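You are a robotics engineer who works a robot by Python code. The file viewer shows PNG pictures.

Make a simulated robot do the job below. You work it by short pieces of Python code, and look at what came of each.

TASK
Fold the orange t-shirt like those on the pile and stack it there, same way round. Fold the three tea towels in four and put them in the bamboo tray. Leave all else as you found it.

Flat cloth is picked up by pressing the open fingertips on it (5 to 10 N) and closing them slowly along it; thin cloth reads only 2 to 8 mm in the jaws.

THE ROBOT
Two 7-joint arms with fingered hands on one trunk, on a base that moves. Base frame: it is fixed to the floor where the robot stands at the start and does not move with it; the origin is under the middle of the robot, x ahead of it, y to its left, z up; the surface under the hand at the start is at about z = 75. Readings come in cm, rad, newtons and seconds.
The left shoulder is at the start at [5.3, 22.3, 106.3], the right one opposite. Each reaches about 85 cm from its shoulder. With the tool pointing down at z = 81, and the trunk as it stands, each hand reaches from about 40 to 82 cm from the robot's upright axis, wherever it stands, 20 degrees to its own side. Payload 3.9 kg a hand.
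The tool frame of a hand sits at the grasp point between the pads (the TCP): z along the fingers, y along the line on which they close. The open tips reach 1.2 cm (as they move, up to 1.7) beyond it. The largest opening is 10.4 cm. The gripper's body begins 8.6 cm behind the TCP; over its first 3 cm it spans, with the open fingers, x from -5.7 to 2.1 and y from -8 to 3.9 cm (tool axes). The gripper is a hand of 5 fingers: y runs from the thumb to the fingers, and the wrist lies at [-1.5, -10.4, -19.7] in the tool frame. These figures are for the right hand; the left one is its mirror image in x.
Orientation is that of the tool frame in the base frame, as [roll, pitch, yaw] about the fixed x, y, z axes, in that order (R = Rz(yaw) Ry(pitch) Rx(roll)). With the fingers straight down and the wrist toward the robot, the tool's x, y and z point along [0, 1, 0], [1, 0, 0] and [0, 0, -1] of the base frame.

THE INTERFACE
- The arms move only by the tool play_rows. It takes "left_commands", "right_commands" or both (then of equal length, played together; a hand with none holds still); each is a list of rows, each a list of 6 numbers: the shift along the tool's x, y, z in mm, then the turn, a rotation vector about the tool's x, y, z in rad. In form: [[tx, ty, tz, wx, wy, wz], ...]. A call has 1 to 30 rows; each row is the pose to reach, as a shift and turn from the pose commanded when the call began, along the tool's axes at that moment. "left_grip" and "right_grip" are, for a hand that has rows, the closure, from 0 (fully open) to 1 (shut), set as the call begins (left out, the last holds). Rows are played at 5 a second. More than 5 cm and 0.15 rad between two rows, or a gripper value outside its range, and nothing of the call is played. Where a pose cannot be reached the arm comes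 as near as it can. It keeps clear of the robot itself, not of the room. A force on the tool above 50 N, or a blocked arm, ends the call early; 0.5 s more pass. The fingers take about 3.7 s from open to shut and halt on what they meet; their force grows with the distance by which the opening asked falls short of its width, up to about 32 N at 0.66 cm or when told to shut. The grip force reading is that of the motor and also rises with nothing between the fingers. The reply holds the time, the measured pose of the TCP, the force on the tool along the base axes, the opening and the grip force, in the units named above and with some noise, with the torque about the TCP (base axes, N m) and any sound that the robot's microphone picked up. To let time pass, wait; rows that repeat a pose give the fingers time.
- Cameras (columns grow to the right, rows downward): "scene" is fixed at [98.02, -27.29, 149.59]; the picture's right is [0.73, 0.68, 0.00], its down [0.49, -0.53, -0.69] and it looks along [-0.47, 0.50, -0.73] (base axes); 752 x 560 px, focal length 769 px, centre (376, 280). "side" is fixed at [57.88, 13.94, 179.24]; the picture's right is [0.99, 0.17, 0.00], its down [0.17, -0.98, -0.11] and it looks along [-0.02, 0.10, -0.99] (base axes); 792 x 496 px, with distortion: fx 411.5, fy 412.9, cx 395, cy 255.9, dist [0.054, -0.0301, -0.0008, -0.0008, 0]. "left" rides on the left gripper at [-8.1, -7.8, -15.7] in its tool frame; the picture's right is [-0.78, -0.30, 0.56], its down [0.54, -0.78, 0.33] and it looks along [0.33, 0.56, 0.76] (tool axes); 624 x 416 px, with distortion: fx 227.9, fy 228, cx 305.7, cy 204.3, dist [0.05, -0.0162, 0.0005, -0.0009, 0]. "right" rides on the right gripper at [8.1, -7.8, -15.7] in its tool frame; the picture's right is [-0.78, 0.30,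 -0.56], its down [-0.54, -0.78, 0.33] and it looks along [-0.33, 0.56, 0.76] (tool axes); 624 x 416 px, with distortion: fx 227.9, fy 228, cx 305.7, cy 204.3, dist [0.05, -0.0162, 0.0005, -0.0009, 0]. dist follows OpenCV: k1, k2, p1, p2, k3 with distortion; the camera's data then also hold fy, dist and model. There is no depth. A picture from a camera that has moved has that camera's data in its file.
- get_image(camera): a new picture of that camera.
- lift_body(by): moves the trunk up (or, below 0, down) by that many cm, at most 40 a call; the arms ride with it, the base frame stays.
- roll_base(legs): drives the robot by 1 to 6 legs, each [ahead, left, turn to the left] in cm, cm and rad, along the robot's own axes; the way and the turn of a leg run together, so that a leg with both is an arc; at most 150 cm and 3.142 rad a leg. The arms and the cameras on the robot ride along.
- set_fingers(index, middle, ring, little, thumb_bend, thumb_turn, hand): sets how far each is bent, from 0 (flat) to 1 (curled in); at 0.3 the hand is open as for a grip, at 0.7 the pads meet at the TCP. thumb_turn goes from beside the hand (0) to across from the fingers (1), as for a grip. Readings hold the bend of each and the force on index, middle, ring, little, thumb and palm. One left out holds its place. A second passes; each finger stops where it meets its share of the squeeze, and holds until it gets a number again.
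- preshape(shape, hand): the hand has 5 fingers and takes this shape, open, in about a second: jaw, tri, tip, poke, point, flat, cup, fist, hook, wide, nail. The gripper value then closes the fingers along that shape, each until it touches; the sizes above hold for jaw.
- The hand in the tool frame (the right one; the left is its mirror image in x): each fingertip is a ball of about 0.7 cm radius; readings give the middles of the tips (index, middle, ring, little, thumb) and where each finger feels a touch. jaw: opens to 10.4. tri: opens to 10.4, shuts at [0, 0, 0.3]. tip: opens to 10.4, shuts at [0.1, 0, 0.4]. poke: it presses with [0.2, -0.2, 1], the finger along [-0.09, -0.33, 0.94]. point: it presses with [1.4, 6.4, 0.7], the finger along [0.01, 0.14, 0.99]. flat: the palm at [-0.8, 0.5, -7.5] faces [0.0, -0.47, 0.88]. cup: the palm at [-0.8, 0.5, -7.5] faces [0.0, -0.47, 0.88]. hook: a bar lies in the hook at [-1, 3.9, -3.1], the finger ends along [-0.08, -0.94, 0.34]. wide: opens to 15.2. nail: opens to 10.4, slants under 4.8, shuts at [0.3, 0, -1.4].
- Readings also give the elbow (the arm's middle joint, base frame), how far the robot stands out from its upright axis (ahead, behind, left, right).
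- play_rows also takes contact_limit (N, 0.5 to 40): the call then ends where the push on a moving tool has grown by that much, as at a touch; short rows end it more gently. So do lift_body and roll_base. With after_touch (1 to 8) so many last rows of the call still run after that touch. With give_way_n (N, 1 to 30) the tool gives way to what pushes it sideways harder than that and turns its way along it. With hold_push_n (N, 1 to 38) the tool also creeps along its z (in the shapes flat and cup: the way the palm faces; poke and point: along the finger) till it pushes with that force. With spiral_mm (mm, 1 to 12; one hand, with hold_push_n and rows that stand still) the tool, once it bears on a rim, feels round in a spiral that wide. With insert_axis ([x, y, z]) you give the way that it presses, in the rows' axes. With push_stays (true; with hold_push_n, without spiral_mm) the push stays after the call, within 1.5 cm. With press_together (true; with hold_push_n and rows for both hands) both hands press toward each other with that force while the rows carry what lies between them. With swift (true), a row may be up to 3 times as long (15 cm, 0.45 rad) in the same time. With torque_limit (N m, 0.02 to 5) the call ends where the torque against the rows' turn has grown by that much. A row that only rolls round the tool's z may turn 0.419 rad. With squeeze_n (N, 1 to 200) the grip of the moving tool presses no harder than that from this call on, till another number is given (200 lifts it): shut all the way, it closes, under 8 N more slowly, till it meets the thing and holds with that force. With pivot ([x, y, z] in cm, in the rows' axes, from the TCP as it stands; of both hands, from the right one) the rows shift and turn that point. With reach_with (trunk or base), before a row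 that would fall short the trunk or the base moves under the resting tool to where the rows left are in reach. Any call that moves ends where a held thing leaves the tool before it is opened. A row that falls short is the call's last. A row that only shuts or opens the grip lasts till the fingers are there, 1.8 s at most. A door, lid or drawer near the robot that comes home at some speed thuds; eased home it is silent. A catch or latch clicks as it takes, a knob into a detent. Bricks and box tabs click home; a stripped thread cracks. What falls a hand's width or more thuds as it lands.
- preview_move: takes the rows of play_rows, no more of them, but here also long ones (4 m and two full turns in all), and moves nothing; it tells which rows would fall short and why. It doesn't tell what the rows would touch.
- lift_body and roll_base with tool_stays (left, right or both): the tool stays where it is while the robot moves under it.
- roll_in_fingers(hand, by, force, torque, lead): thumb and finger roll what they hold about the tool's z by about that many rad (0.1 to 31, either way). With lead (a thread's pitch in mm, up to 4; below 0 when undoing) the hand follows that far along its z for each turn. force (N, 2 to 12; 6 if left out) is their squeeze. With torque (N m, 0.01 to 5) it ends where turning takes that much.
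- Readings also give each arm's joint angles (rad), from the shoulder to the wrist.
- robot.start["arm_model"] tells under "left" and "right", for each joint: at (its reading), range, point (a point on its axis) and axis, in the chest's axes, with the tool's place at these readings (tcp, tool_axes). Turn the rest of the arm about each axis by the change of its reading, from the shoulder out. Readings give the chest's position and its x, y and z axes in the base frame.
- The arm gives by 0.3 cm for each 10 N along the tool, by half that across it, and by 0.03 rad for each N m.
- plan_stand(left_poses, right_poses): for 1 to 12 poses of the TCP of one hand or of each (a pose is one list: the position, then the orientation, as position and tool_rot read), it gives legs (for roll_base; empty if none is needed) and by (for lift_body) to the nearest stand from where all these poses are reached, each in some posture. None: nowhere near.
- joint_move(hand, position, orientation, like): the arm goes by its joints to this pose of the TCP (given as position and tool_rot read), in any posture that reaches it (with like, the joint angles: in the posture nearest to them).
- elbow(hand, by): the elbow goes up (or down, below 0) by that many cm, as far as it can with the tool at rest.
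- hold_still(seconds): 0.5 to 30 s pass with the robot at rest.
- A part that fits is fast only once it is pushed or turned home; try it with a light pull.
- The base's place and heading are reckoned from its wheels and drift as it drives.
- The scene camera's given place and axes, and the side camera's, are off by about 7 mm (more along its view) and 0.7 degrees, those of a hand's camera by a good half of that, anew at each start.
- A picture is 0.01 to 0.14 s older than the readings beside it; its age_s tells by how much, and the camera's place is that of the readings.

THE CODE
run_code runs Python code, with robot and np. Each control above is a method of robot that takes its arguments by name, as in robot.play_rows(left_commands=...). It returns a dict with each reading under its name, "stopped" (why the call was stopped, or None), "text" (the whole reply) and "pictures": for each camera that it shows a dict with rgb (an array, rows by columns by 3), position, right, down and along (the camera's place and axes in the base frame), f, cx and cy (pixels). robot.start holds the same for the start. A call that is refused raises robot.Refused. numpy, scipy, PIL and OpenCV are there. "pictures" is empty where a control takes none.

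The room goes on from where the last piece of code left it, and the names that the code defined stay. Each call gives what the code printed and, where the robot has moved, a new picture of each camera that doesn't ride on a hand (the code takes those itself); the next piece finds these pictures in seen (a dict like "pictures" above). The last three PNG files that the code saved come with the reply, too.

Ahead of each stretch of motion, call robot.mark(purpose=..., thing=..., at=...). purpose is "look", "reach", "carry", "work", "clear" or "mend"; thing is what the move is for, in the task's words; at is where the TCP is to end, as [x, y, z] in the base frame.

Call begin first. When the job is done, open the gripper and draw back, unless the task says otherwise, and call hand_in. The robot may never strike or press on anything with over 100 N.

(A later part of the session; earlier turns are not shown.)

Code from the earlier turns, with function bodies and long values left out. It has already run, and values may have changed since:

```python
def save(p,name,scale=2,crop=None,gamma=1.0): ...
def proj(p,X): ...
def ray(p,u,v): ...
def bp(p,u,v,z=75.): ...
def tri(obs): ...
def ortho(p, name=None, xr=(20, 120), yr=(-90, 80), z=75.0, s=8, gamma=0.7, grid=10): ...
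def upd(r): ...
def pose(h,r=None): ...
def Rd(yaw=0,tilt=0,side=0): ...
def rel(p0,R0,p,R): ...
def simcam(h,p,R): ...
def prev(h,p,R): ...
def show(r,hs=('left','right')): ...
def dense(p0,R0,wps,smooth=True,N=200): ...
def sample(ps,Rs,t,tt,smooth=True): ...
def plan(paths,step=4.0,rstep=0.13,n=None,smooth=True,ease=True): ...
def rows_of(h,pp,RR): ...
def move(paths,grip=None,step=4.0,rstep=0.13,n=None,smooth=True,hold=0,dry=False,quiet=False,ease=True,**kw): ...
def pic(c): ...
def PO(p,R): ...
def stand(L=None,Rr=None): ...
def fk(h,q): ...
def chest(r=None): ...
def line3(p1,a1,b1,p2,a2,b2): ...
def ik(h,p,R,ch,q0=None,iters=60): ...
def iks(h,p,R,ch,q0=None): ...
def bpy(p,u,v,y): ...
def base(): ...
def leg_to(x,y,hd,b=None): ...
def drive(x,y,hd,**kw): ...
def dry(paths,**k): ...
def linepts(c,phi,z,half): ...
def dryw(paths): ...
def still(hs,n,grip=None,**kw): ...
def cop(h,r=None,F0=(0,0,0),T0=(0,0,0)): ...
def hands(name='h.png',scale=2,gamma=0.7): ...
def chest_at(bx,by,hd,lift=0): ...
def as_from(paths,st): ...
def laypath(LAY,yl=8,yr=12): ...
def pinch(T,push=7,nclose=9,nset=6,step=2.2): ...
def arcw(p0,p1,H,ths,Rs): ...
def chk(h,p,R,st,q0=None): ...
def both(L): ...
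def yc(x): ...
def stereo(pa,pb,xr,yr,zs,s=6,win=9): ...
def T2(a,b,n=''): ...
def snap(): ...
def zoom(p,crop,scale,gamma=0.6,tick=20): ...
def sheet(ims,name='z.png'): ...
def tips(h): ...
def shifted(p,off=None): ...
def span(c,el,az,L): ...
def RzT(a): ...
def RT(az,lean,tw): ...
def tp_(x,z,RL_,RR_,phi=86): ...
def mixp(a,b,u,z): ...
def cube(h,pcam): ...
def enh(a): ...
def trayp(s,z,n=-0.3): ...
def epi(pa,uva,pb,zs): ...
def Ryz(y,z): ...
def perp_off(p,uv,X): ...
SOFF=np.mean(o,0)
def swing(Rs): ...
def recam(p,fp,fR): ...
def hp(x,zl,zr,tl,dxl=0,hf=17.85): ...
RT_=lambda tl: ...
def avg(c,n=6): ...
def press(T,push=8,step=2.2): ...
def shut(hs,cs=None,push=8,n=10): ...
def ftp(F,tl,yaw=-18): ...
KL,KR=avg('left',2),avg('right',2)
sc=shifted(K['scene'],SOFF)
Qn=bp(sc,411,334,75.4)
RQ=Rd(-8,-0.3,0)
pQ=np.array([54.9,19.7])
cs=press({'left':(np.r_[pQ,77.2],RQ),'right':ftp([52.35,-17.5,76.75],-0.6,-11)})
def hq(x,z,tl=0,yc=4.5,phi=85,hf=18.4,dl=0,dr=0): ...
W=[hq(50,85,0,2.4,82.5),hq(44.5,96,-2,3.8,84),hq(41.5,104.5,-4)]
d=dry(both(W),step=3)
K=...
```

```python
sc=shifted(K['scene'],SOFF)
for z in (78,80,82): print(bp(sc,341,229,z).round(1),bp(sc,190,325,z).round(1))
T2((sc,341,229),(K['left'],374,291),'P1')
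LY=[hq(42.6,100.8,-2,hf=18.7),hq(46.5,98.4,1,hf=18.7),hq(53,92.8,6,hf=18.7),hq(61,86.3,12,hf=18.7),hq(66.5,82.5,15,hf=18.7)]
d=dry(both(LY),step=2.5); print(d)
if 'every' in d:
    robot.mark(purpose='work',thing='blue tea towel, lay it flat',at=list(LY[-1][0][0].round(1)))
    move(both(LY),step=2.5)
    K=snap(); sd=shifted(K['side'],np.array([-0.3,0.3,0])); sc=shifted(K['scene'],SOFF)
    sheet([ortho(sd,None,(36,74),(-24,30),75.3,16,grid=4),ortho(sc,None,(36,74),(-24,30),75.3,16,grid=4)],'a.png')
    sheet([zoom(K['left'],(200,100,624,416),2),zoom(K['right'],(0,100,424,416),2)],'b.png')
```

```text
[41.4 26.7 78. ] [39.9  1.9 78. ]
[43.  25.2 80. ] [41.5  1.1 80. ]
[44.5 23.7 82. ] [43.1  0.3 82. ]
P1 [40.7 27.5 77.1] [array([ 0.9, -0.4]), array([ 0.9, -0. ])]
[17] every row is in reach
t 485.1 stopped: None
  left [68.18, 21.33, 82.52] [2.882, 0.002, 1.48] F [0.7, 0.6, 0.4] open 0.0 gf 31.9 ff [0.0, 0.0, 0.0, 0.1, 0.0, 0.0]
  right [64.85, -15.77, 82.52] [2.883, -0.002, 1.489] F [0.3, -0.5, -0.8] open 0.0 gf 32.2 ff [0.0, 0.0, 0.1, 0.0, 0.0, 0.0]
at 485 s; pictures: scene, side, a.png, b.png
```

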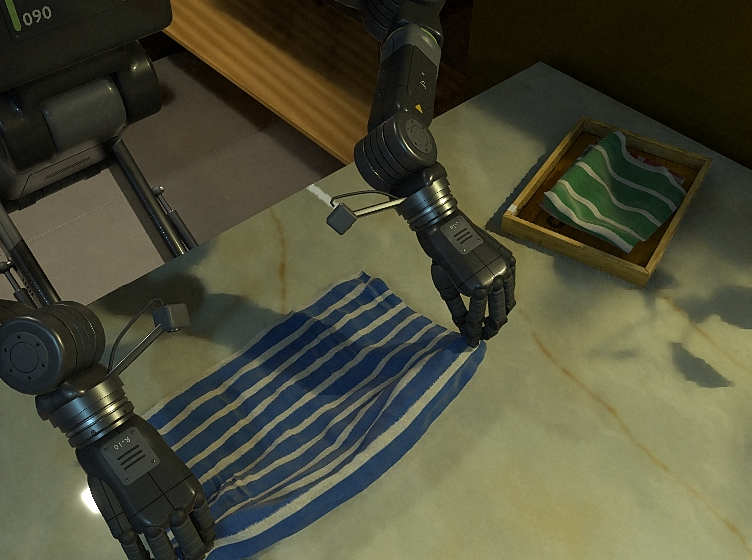

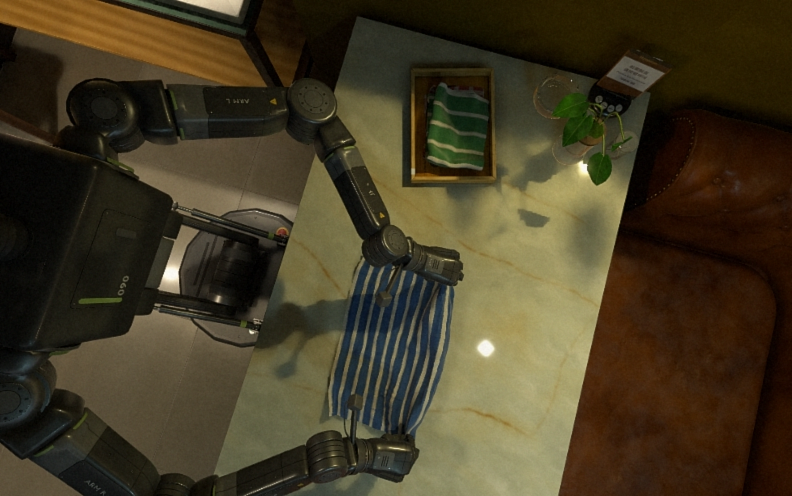

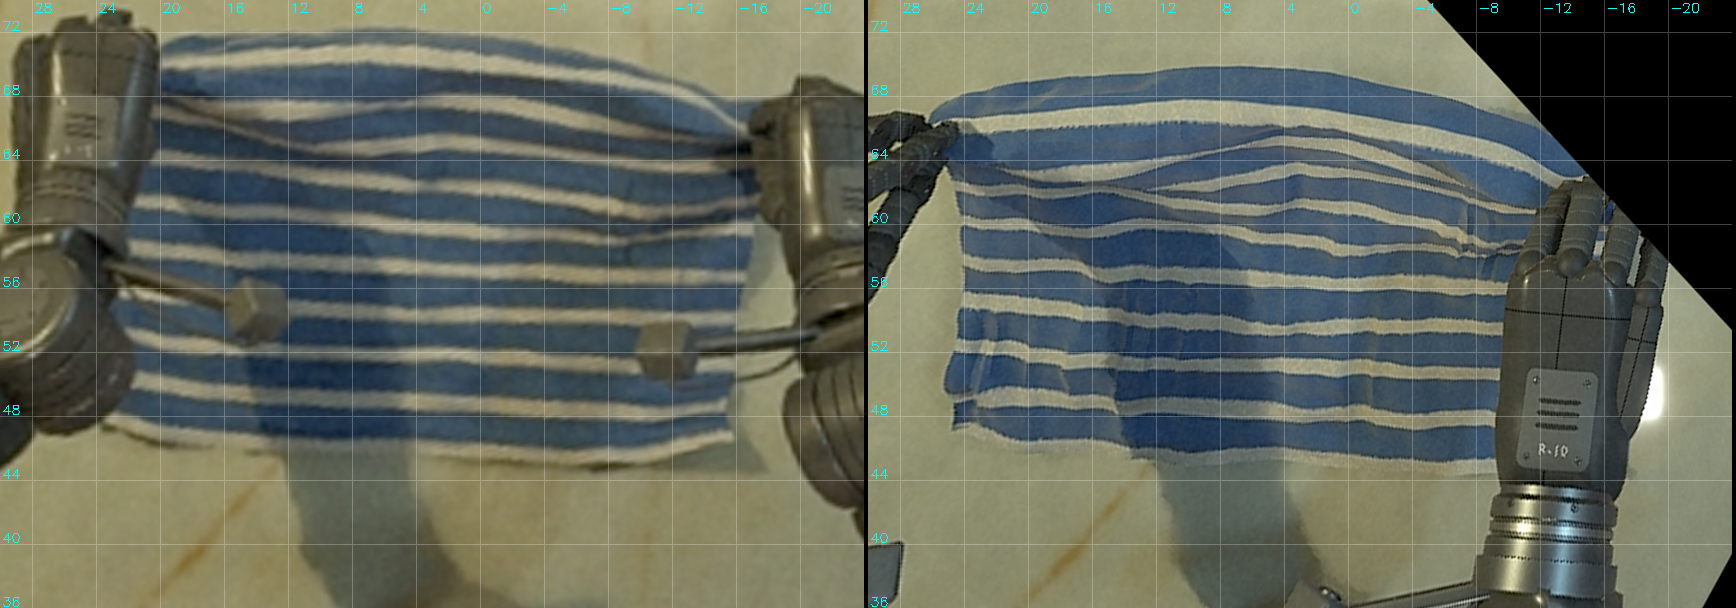

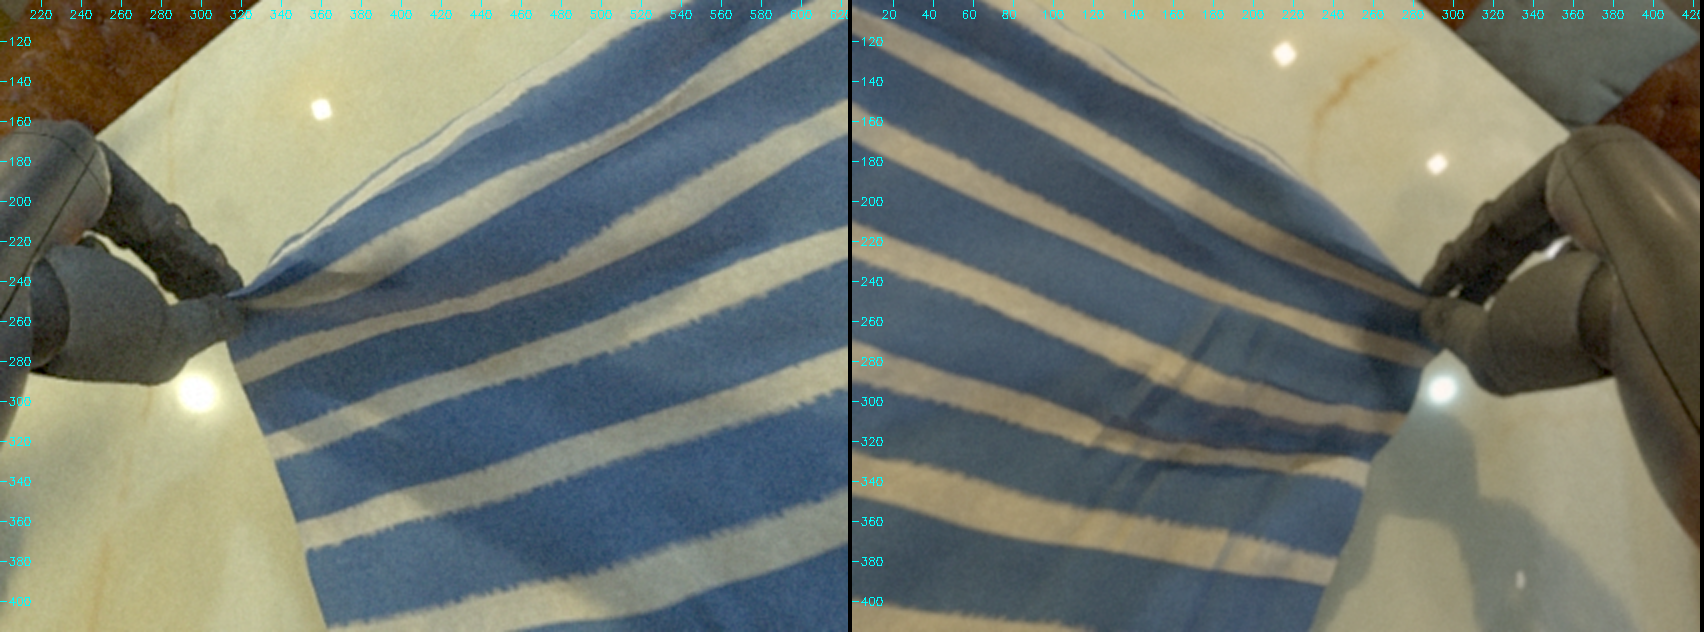

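```python
l0,r0=pose('left')[0],pose('right')[0]
lf=np.array([52.3,22.5,77.5]); rf=np.array([50.6,-14.4,77.5])
FO=[]
for u,z,tl in [(0.27,84.6,11),(0.63,84.5,6),(0.9,81,2),(1,77.5,0)]:
    FO.append(((mixp(l0,lf,u,z),Rd(-3,tl,0)),(mixp(r0,rf,u,z),Rd(-3,tl,0))))
d=dry(both(FO),step=2.3); print(d)
if 'every' in d:
    robot.mark(purpose='work',thing='blue tea towel, first fold',at=list(lf))
    move(both(FO),step=2.3)
    K=snap(); sd=shifted(K['side'],np.array([-0.3,0.3,0])); sc=shifted(K['scene'],SOFF)
    sheet([ortho(sd,None,(36,70),(-24,30),75.5,16,grid=4),ortho(sc,None,(36,70),(-24,30),75.5,16,grid=4)],'a.png')
    sheet([zoom(K['left'],(200,100,624,416),2),zoom(K['right'],(0,100,424,416),2)],'b.png')
```

```text
[11] every row is in reach
t 488.1 stopped: None
  left [52.36, 22.43, 77.38] [3.136, 0.0, 1.522] F [0.5, -0.2, 0.5] open 0.0 gf 31.6 ff [0.1, 0.0, 0.0, 0.0, 0.1, 0.1]
  right [50.63, -14.39, 77.38] [3.138, 0.0, 1.51] F [0.1, -0.2, -0.3] open 0.0 gf 31.9 ff [0.1, 0.0, 0.0, 0.1, 0.1, 0.0]
at 488 s; pictures: scene, side, a.png, b.png
```

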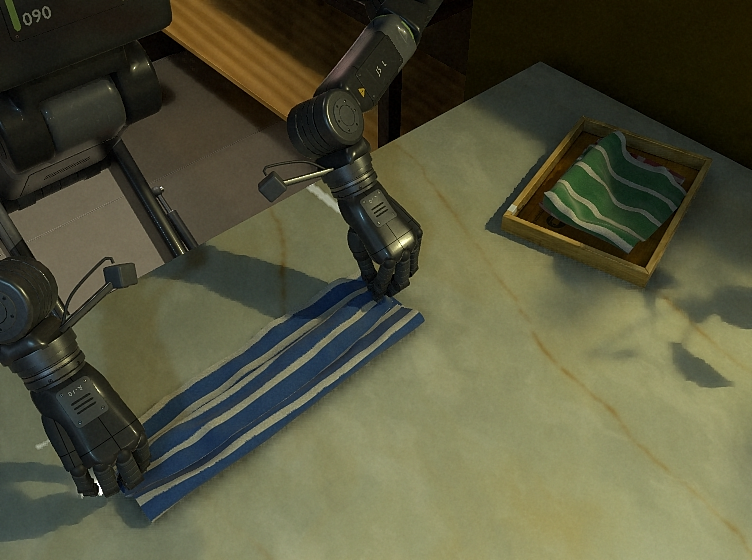

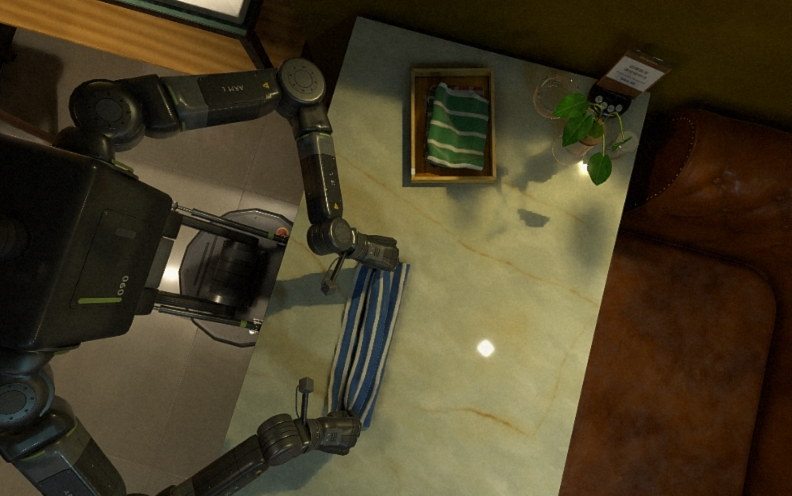

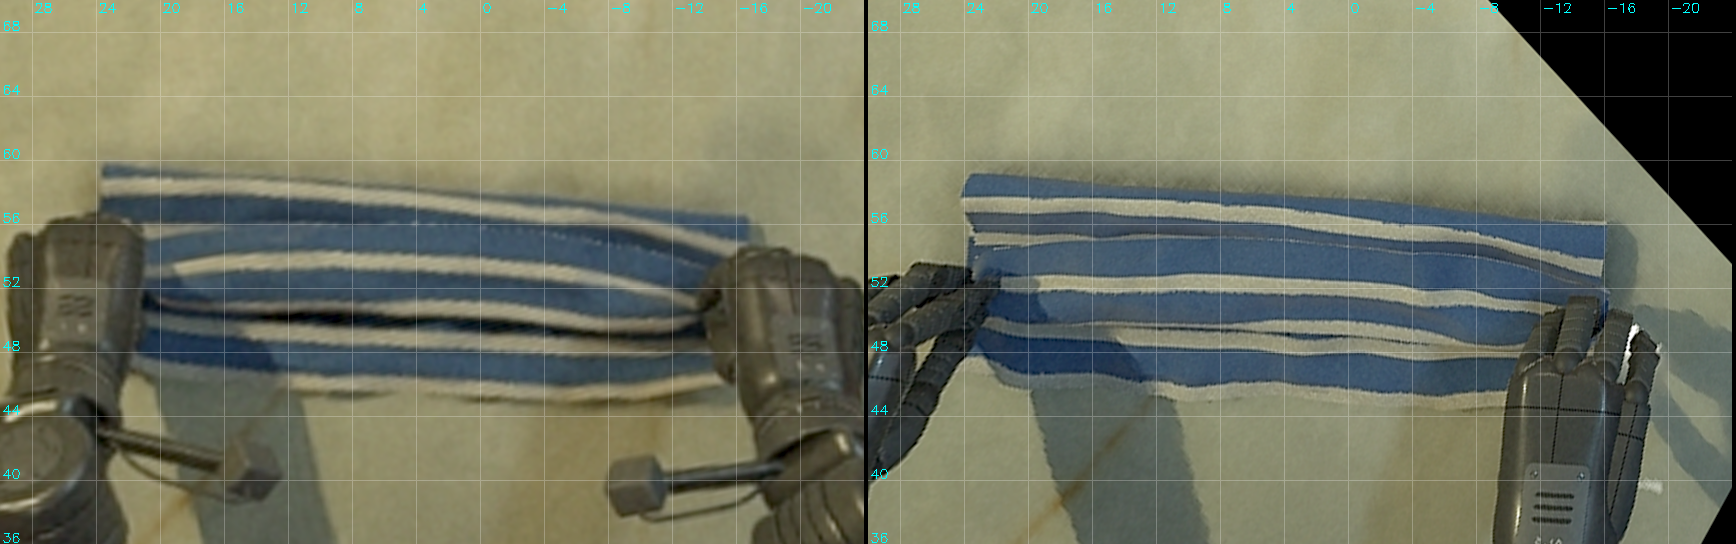

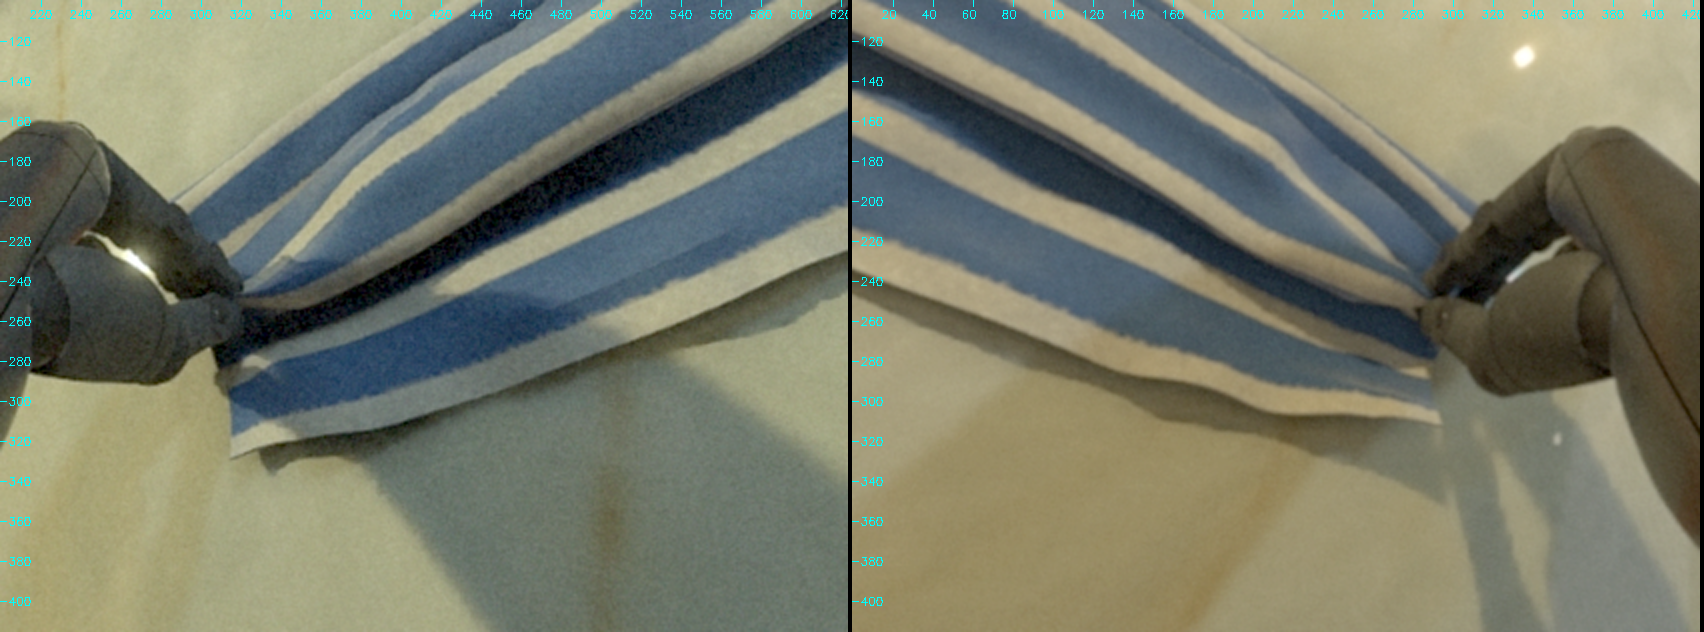

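```python
l0,r0=pose('left')[0],pose('right')[0]; Rr=Rd(-3,0,0)
move({'left':[(l0+[1.6,0,0.4],Rr)],'right':[(r0+[1.9,0,0.4],Rr)]},n=3,quiet=True)
robot.mark(purpose='clear',thing='blue tea towel',at=list((l0+[-7,0,8]).round(1)))
still(['left','right'],5,grip=0.7)
move({'left':[(l0+[-2,0,0.3],Rr),(l0+[-6.5,0.3,0.9],Rr),(l0+[-7.5,1.5,8],Rd(-15,0,0))],'right':[(r0+[-2,0,0.3],Rr),(r0+[-6.5,-0.3,0.9],Rr),(r0+[-7,-3,8],Rd(0,0,0))]},step=2.2)
K=snap(); sd=shifted(K['side'],np.array([-0.3,0.3,0])); sc=shifted(K['scene'],SOFF)
sheet([ortho(sd,None,(36,70),(-24,30),75.5,16,grid=4),ortho(sc,None,(36,70),(-24,30),75.5,16,grid=4)],'a.png')
sheet([zoom(K['left'],(200,0,624,330),2),zoom(K['right'],(0,0,424,330),2)],'b.png')
```

```text
t 491.2 stopped: None
  left [53.92, 22.46, 77.83] [3.14, -0.002, 1.522] F [0.5, -0.1, 0.2] open 3.34 gf 0.1 ff [0.0, 0.0, 0.0, 0.1, 0.0, 0.1]
  right [52.5, -14.35, 77.85] [3.138, -0.002, 1.518] F [-0.5, -0.2, -0.7] open 3.17 gf 0.1 ff [0.1, 0.0, 0.1, 0.1, 0.0, 0.1]
t 493.9 stopped: None
  left [44.83, 23.96, 85.38] [-3.136, -0.003, 1.309] F [0.4, -0.3, -0.2] open 3.34 gf 0.1 ff [0.0, 0.1, 0.0, 0.1, 0.0, 0.0]
  right [43.64, -17.42, 85.42] [-3.138, 0.0, 1.574] F [-0.2, -0.1, -0.5] open 3.17 gf 0.0 ff [0.0, 0.0, 0.1, 0.0, 0.0, 0.1]
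at 494 s; pictures: scene, side, a.png, b.png
```

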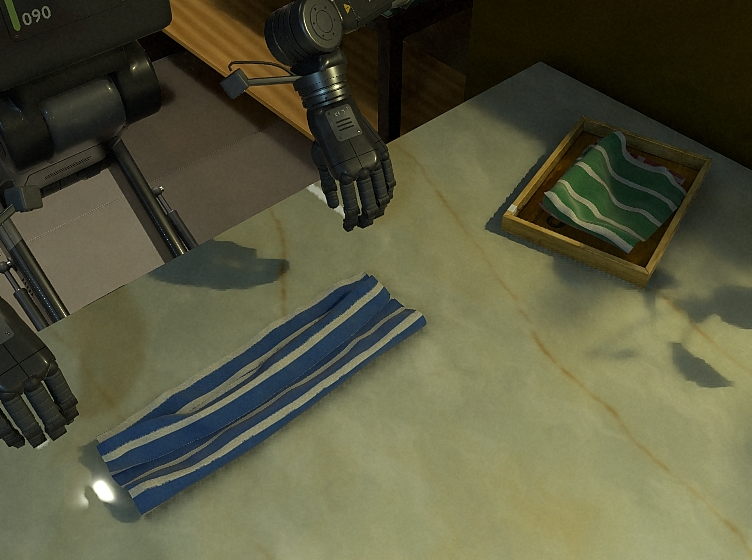

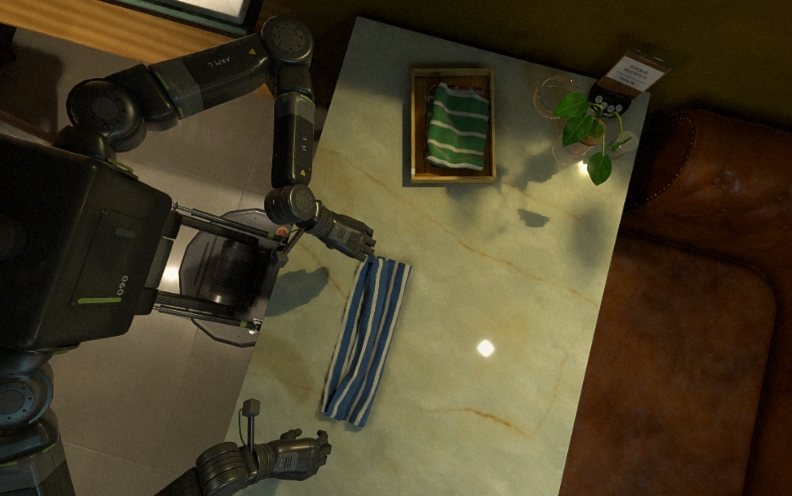

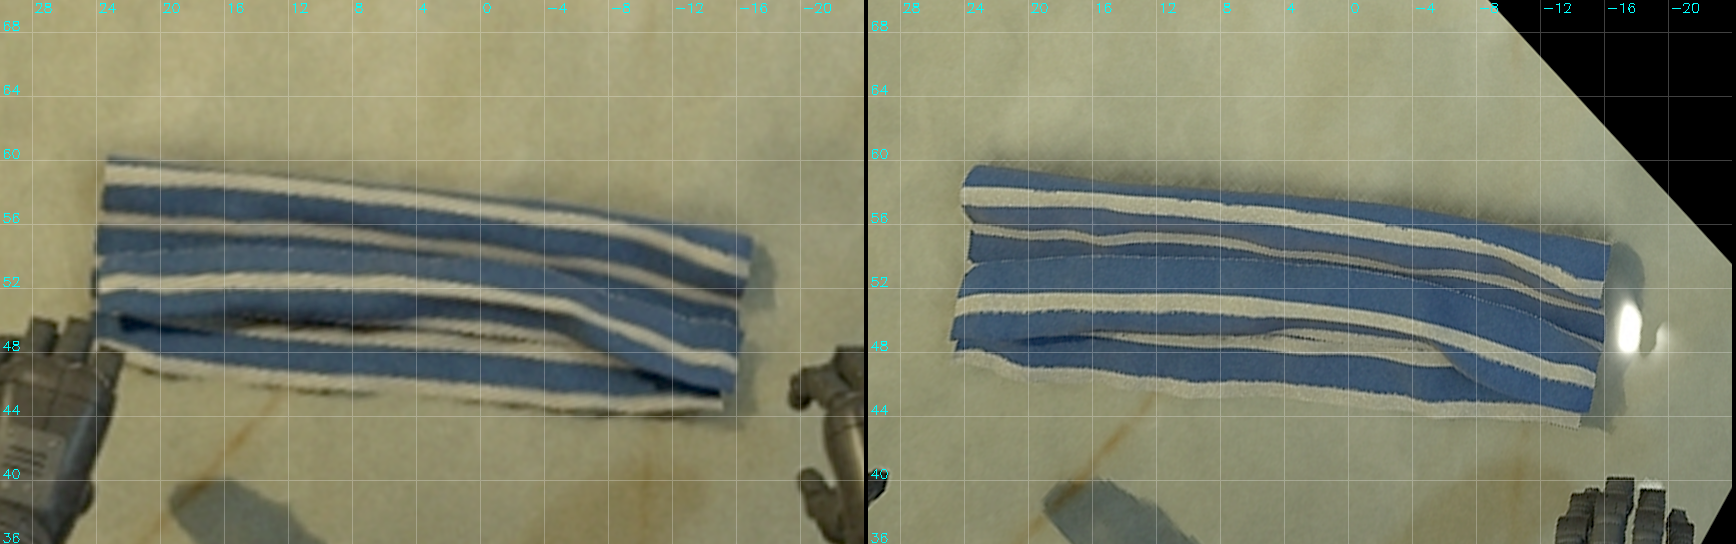

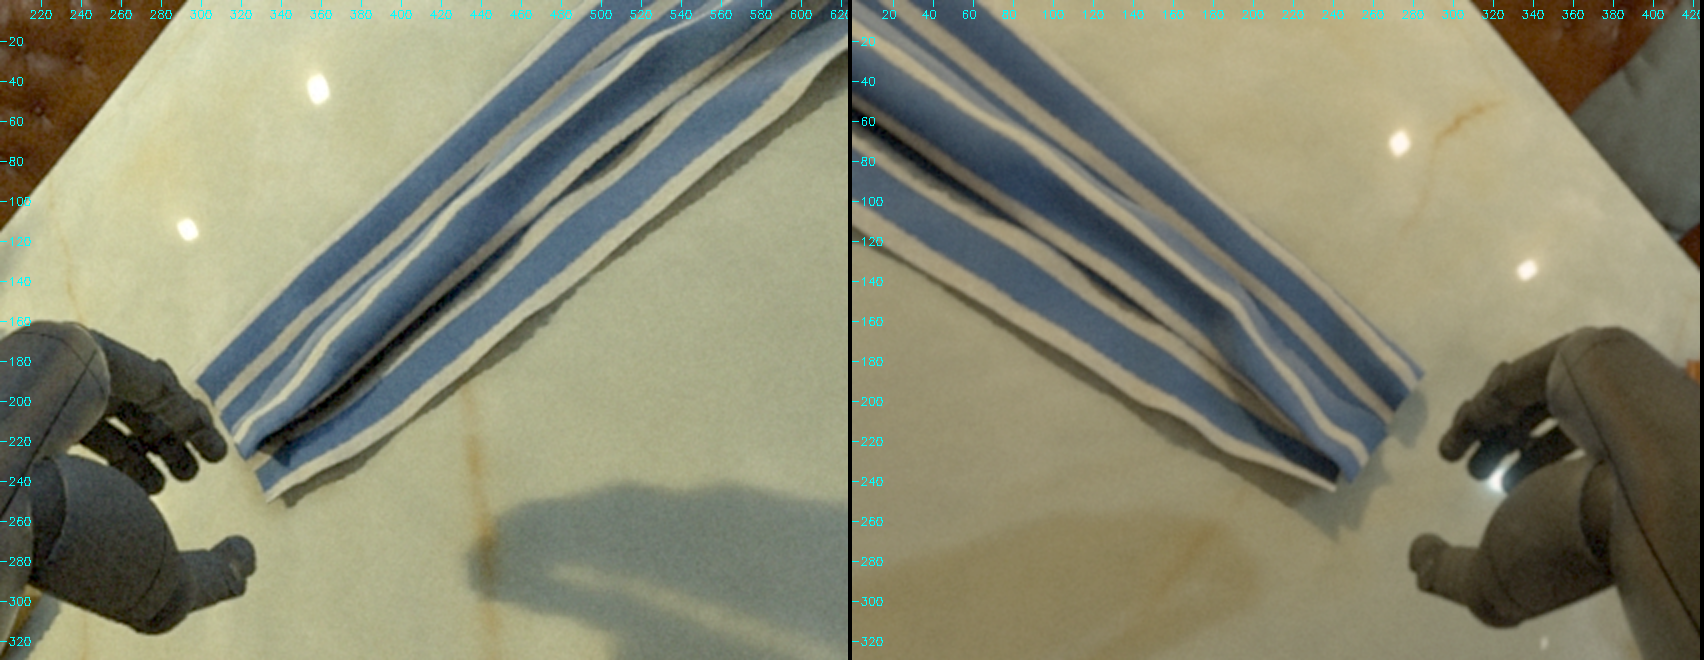

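```python
KS=avg('scene',6); KL,KR=avg('left',4),avg('right',4); KD=avg('side',4)
sheet([zoom(KS,(80,410,200,530),7.5,tick=10),zoom(KS,(330,255,440,345),7.5,tick=10)],'a.png')
sheet([zoom(KL,(280,140,400,270),7,tick=10),zoom(KR,(170,120,300,260),6.5,tick=10)],'b.png')
```

```text
at 494 s; pictures: a.png, b.png
```

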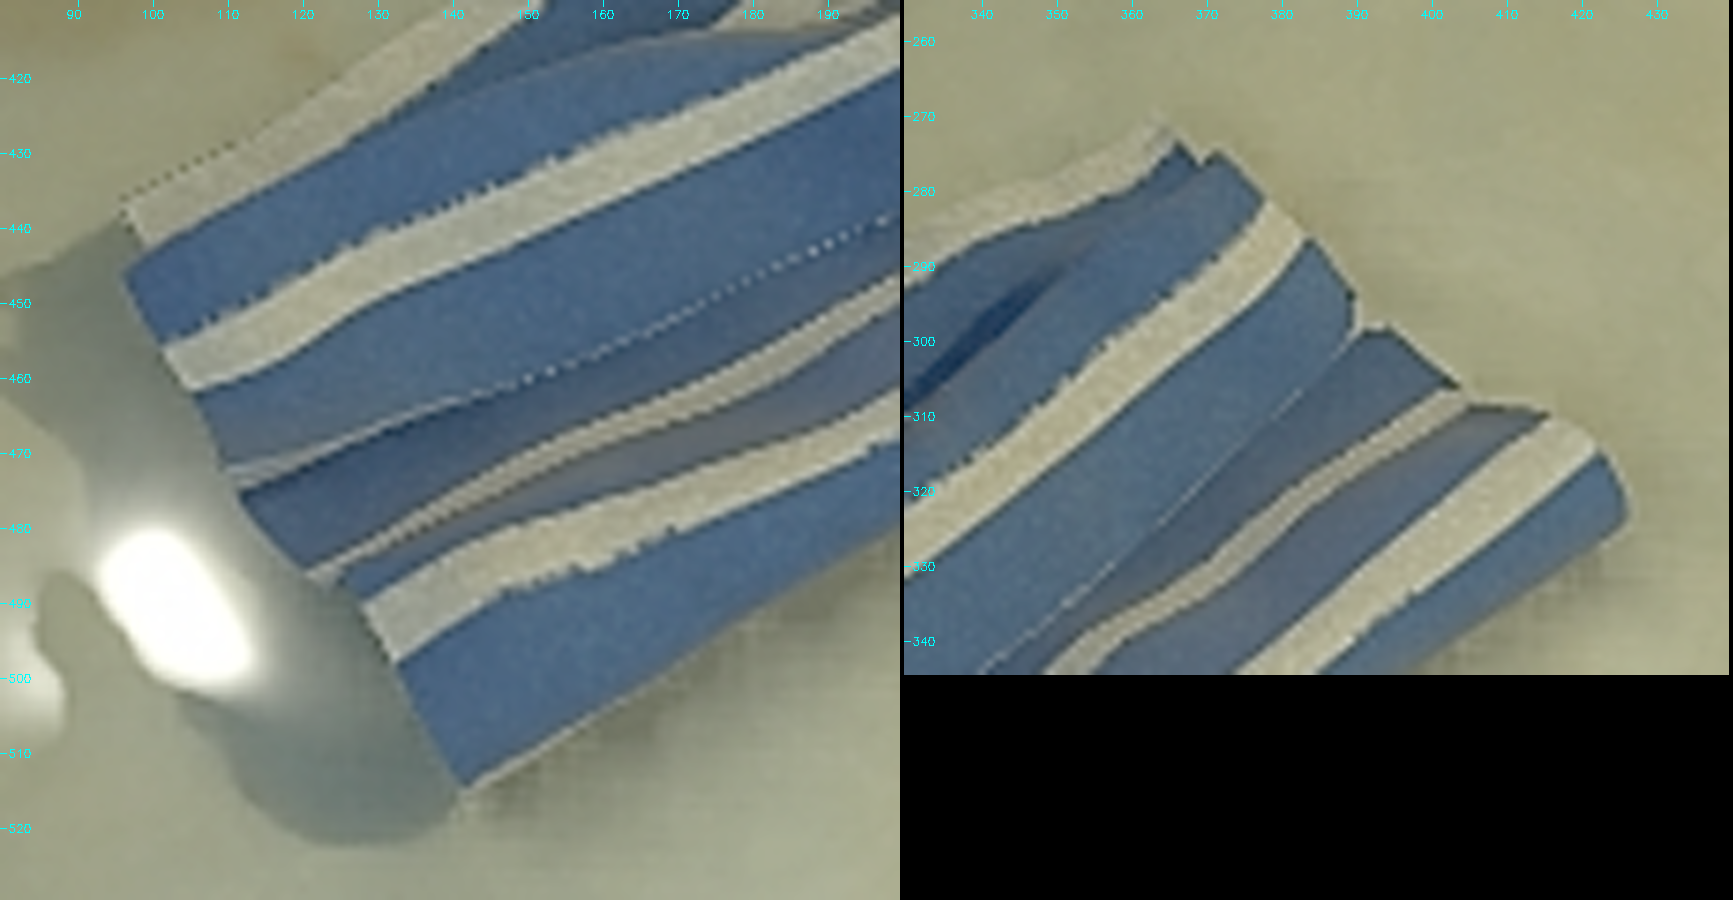

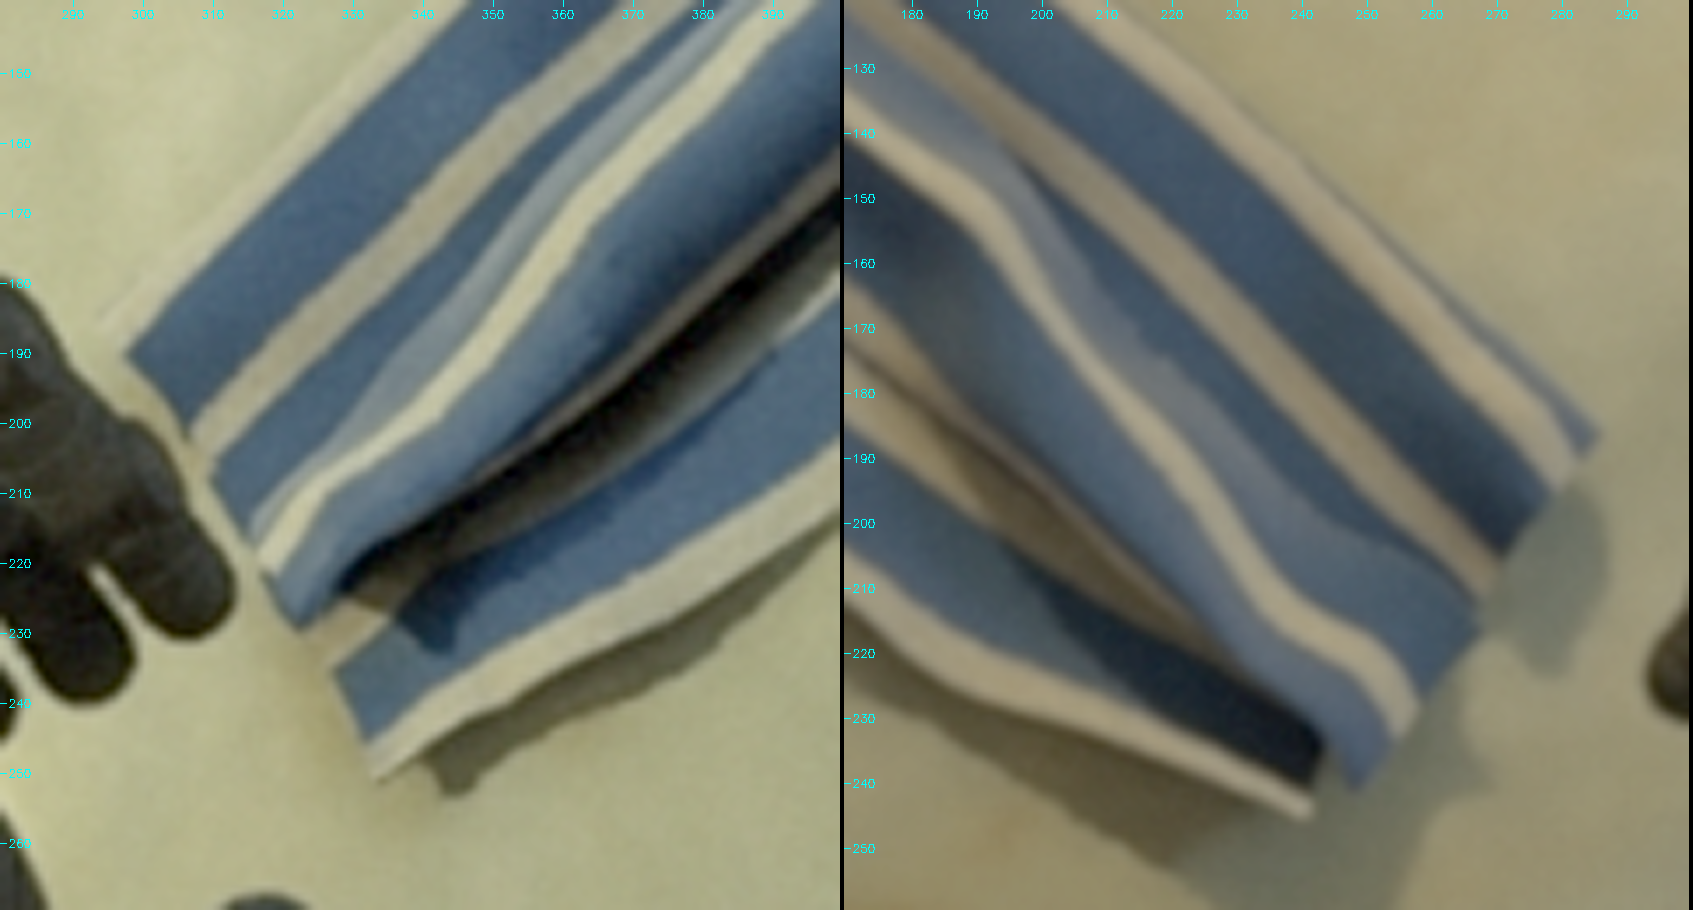

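```python
sc=shifted(KS,SOFF)
for n,a,b in [('R stripe1',(104,459),(256,232)),('R loop tip',(96,446),(248,241)),('R flap corner',(110,472),(267,216)),('W',(96,436),(242,245)),('R crease',(141,515),(286,186))]:
    T2((sc,*a),(KR,*b),n)
for n,a,b in [('L stripe1',(380,283),(316,220)),('L loop tip',(371,275),(322,230)),('P1',(364,270),(334,251)),('L stripe4',(403,307),(308,205))]:
    T2((sc,*a),(KL,*b),n)
sd=shifted(KD,np.array([-0.3,0.3,0]))
sheet([ortho(sd,None,(40,62),(-20,-2),76.8,40,grid=2),ortho(sd,None,(42,64),(10,28),76.8,40,grid=2)],'a.png')
for st in [(1,13.5,-5,7),(1,0,-5,7),(1,-10,-5,7),(1,-5,15,7)]:
  print(st,[chk('left',[54,y,76.4],Rd(87,0,0),st) for y in (4,14)])
```

```text
R stripe1 [ 46.6 -15.5  76. ] [array([-0.8,  0.3]), array([-0.5, -0.5])]
R loop tip [ 45.  -15.1  76.4] [array([ 0.3, -0.1]), array([0.2, 0.2])]
R flap corner [ 48.8 -15.9  76.5] [array([ 0.9, -0.3]), array([0.5, 0.6])]
W [ 44.1 -14.6  76.8] [array([-0.5,  0.2]), array([-0.3, -0.4])]
R crease [ 54.9 -16.5  75.8] [array([-0.1,  0. ]), array([-0., -0.])]
L stripe1 [51.6 23.8 77. ] [array([ 1.7, -1.2]), array([ 2. , -0.7])]
L loop tip [49.9 24.  77.1] [array([ 1.6, -1.2]), array([ 2. , -0.7])]
P1 [47.5 24.9 75.6] [array([ 0.8, -0.6]), array([ 1.1, -0.4])]
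L stripe4 [55.6 23.8 75.4] [array([ 1.4, -1.1]), array([ 1.5, -0.5])]
(1, 13.5, -5, 7) ['l e18.3 m0.02(j2) el[ 33.  19. 104.]', 'l e0.0 m0.08(j6) el[ 37.  29. 103.]']
(1, 0, -5, 7) ['l e9.0 m0.02(j6) el[31. 15. 93.]', 'l e0.0 m0.04(j6) el[24. 11. 88.]']
(1, -10, -5, 7) ['l e0.0 m0.04(j6) el[24.  1. 88.]', 'l e0.0 m0.14(j6) el[23.  5. 86.]']
(1, -5, 15, 7) ['l e0.0 m0.07(j2) el[ 29.  13. 103.]', 'l e0.0 m0.18(j6) el[ 29.  22. 101.]']
at 494 s; pictures: a.png
```

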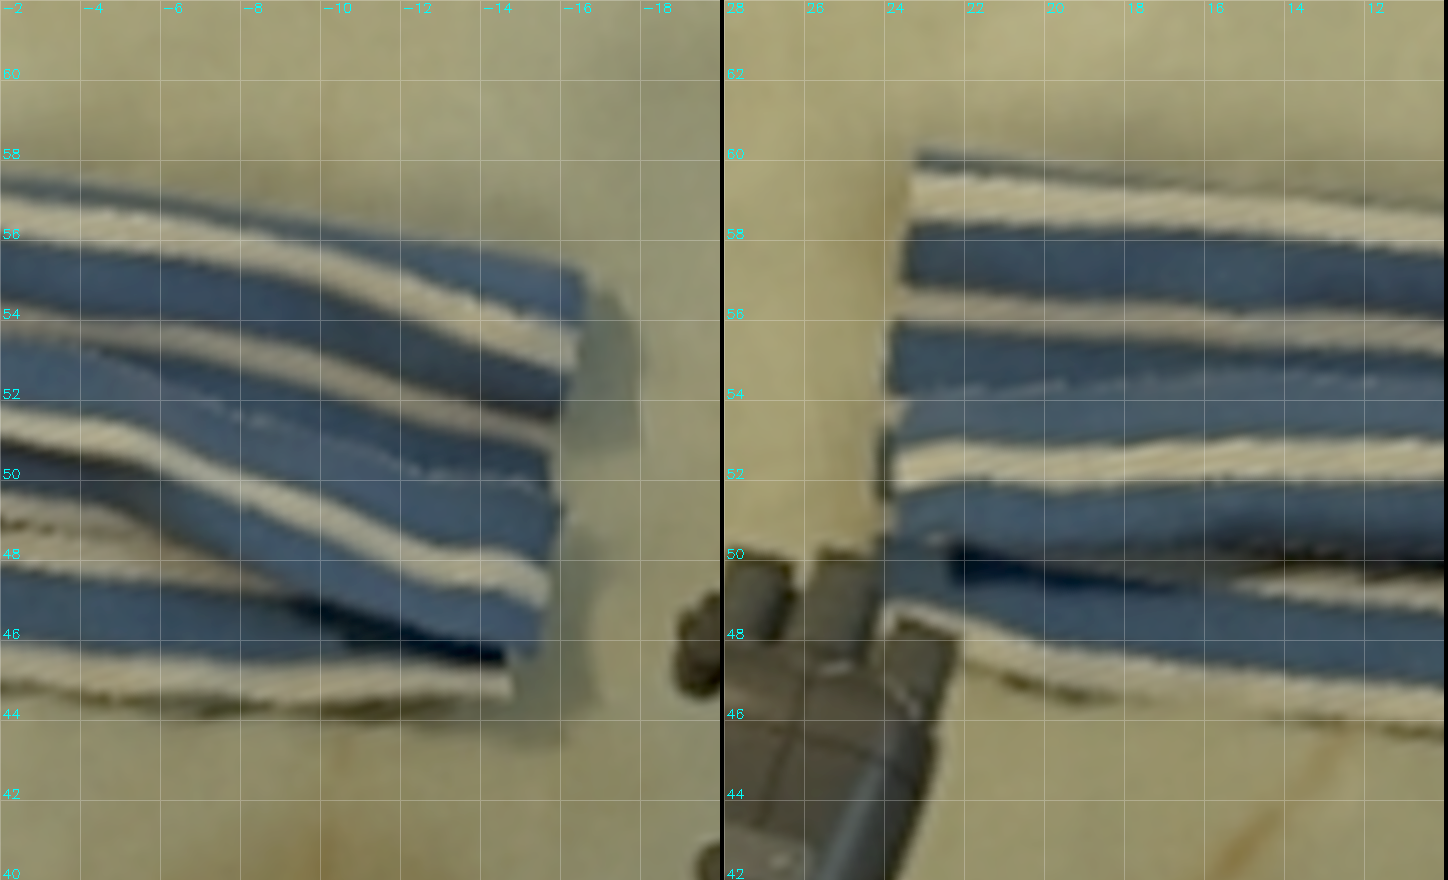

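```python
T2((KS,616,131),(KD,442,83),'green bulge'); T2((KS,544,192),(KD,428,160),'green near-left'); T2((KS,629,253),(KD,482,169),'near-right'); T2((KS,686,193),(KD,488,101),'far-right')
sheet([zoom(KD,(395,50,515,195),7,tick=10),zoom(KS,(490,100,730,300),4.5)],'a.png')
for st in [(10,26,-5,7),(10,18,5,7),(10,15,15,7),(10,22,15,7),(12,26,10,7)]:
    print(st)
    for s,z,tl in [(11,101,22),(5,92,20),(-8,82,15)]:
        print('   ',chk('left',trayp(s,z,0),Rd(99.7,tl,0),st))
```

```text
green bulge [59.9 68.2 80.9] [array([ 4.1, -0.7]), array([-2.1,  1.4])]
green near-left [59.9 48.6 81. ] [array([ 2.1, -0.2]), array([-1.1,  0.7])]
near-right [73.6 49.6 77.7] [array([ 3.8, -0.5]), array([-1.8,  1. ])]
far-right [72.7 68.3 76. ] [array([ 3.1, -0.5]), array([-1.6,  0.9])]
(10, 26, -5, 7)
    l e0.0 m0.29(j2) el[43. 43. 96.]
    l e0.0 m0.23(j2) el[39. 41. 92.]
    l e0.0 m0.12(j2) el[37. 37. 91.]
(10, 18, 5, 7)
    l e0.0 m0.36(j2) el[41. 42. 99.]
    l e0.0 m0.30(j2) el[38. 40. 95.]
    l e0.0 m0.17(j6) el[37. 37. 93.]
(10, 15, 15, 7)
    l e0.0 m0.28(j6) el[ 37.  46. 103.]
    l e0.0 m0.26(j6) el[36. 43. 99.]
    l e0.0 m0.14(j6) el[37. 42. 99.]
(10, 22, 15, 7)
    l e0.0 m0.22(j6) el[ 38.  48. 101.]
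    l e0.0 m0.17(j6) el[36. 46. 97.]
    l e0.0 m0.07(j6) el[ 38.  46. 101.]
(12, 26, 10, 7)
    l e0.0 m0.19(j2) el[40. 47. 98.]
    l e0.0 m0.15(j2) el[38. 45. 94.]
    l e0.0 m0.03(j6) el[37. 43. 94.]
at 494 s; pictures: a.png
```

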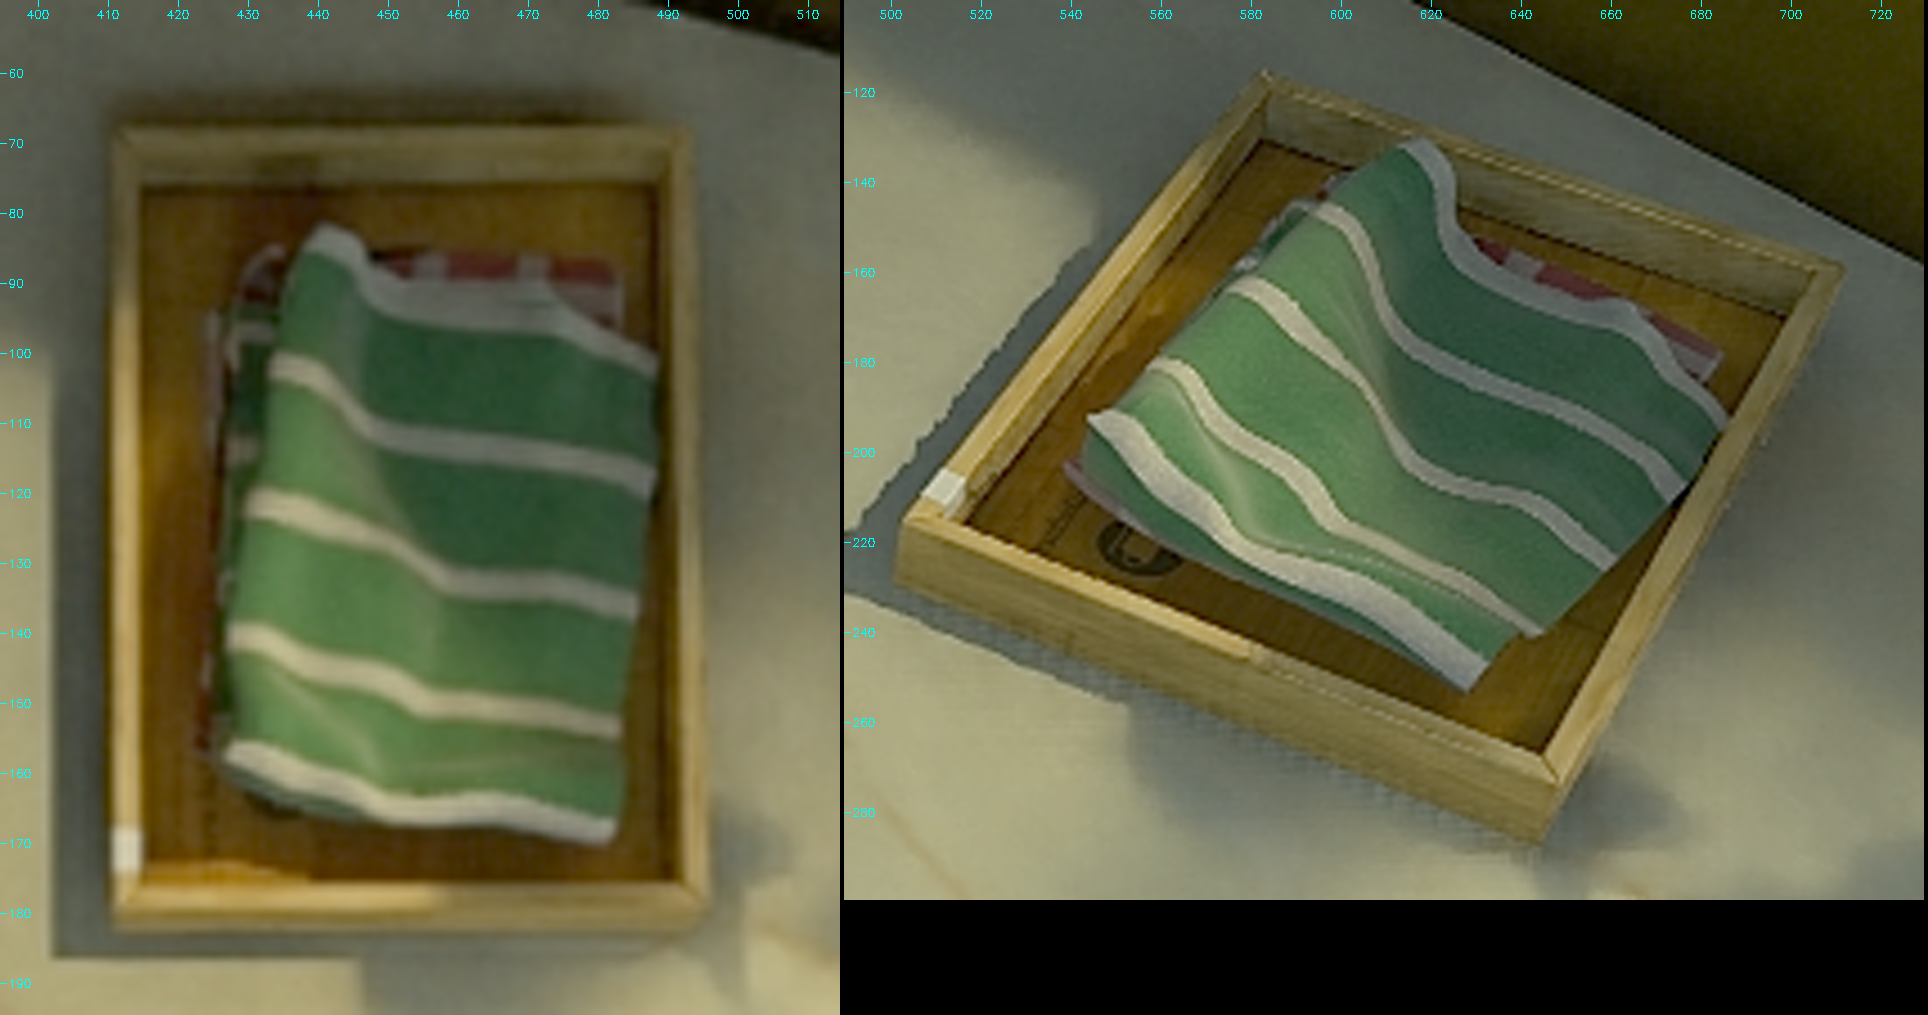

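```python
for phi in (55,62,70):
  for c in ((50,6),(50,14),(54,20)):
    print(phi,c,[chk('left',[*c,76.4],Rd(phi,0,0),st) for st in [(1,13.5,-5,7),(3,10,10,7)]])
for phi,c in [(62,(50,14)),(62,(52,8)),(55,(50,14)),(70,(52,18))]:
    print(phi,c,dry({'left':[(np.r_[c,84],Rd(phi-25,0,0)),(np.r_[c,76.6],Rd(phi,0,0))]}))
```

```text
55 (50, 6) ['l e0.0 m0.17(j6) el[ 36.  27. 103.]', 'l e0.0 m0.10(j2) el[ 33.  26. 103.]']
55 (50, 14) ['l e0.0 m0.02(j6) el[22. 26. 86.]', 'l e0.0 m0.07(j6) el[30. 34. 96.]']
55 (54, 20) ['l e0.0 m0.10(j6) el[24. 30. 86.]', 'l e0.0 m0.14(j6) el[29. 37. 95.]']
62 (50, 6) ['l e0.0 m0.18(j6) el[ 36.  26. 104.]', 'l e0.0 m0.05(j2) el[ 33.  25. 104.]']
62 (50, 14) ['l e0.5 m0.02(j6) el[22. 24. 87.]', 'l e0.0 m0.05(j6) el[31. 33. 98.]']
62 (54, 20) ['l e0.0 m0.06(j6) el[24. 28. 87.]', 'l e0.0 m0.12(j6) el[31. 36. 97.]']
70 (50, 6) ['l e0.0 m0.18(j6) el[ 36.  24. 105.]', 'l e1.6 m0.02(j2) el[ 33.  24. 104.]']
70 (50, 14) ['l e1.2 m0.02(j6) el[22. 22. 88.]', 'l e0.0 m0.05(j6) el[ 32.  32. 100.]']
70 (54, 20) ['l e0.1 m0.02(j6) el[25. 27. 88.]', 'l e0.0 m0.12(j6) el[ 32.  36. 100.]']
62 (50, 14) [13] every row is in reach
62 (52, 8) [13] every row is in reach
55 (50, 14) [12] every row is in reach
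70 (52, 18) [14] every row is in reach
at 494 s; pictures: scene, side
```

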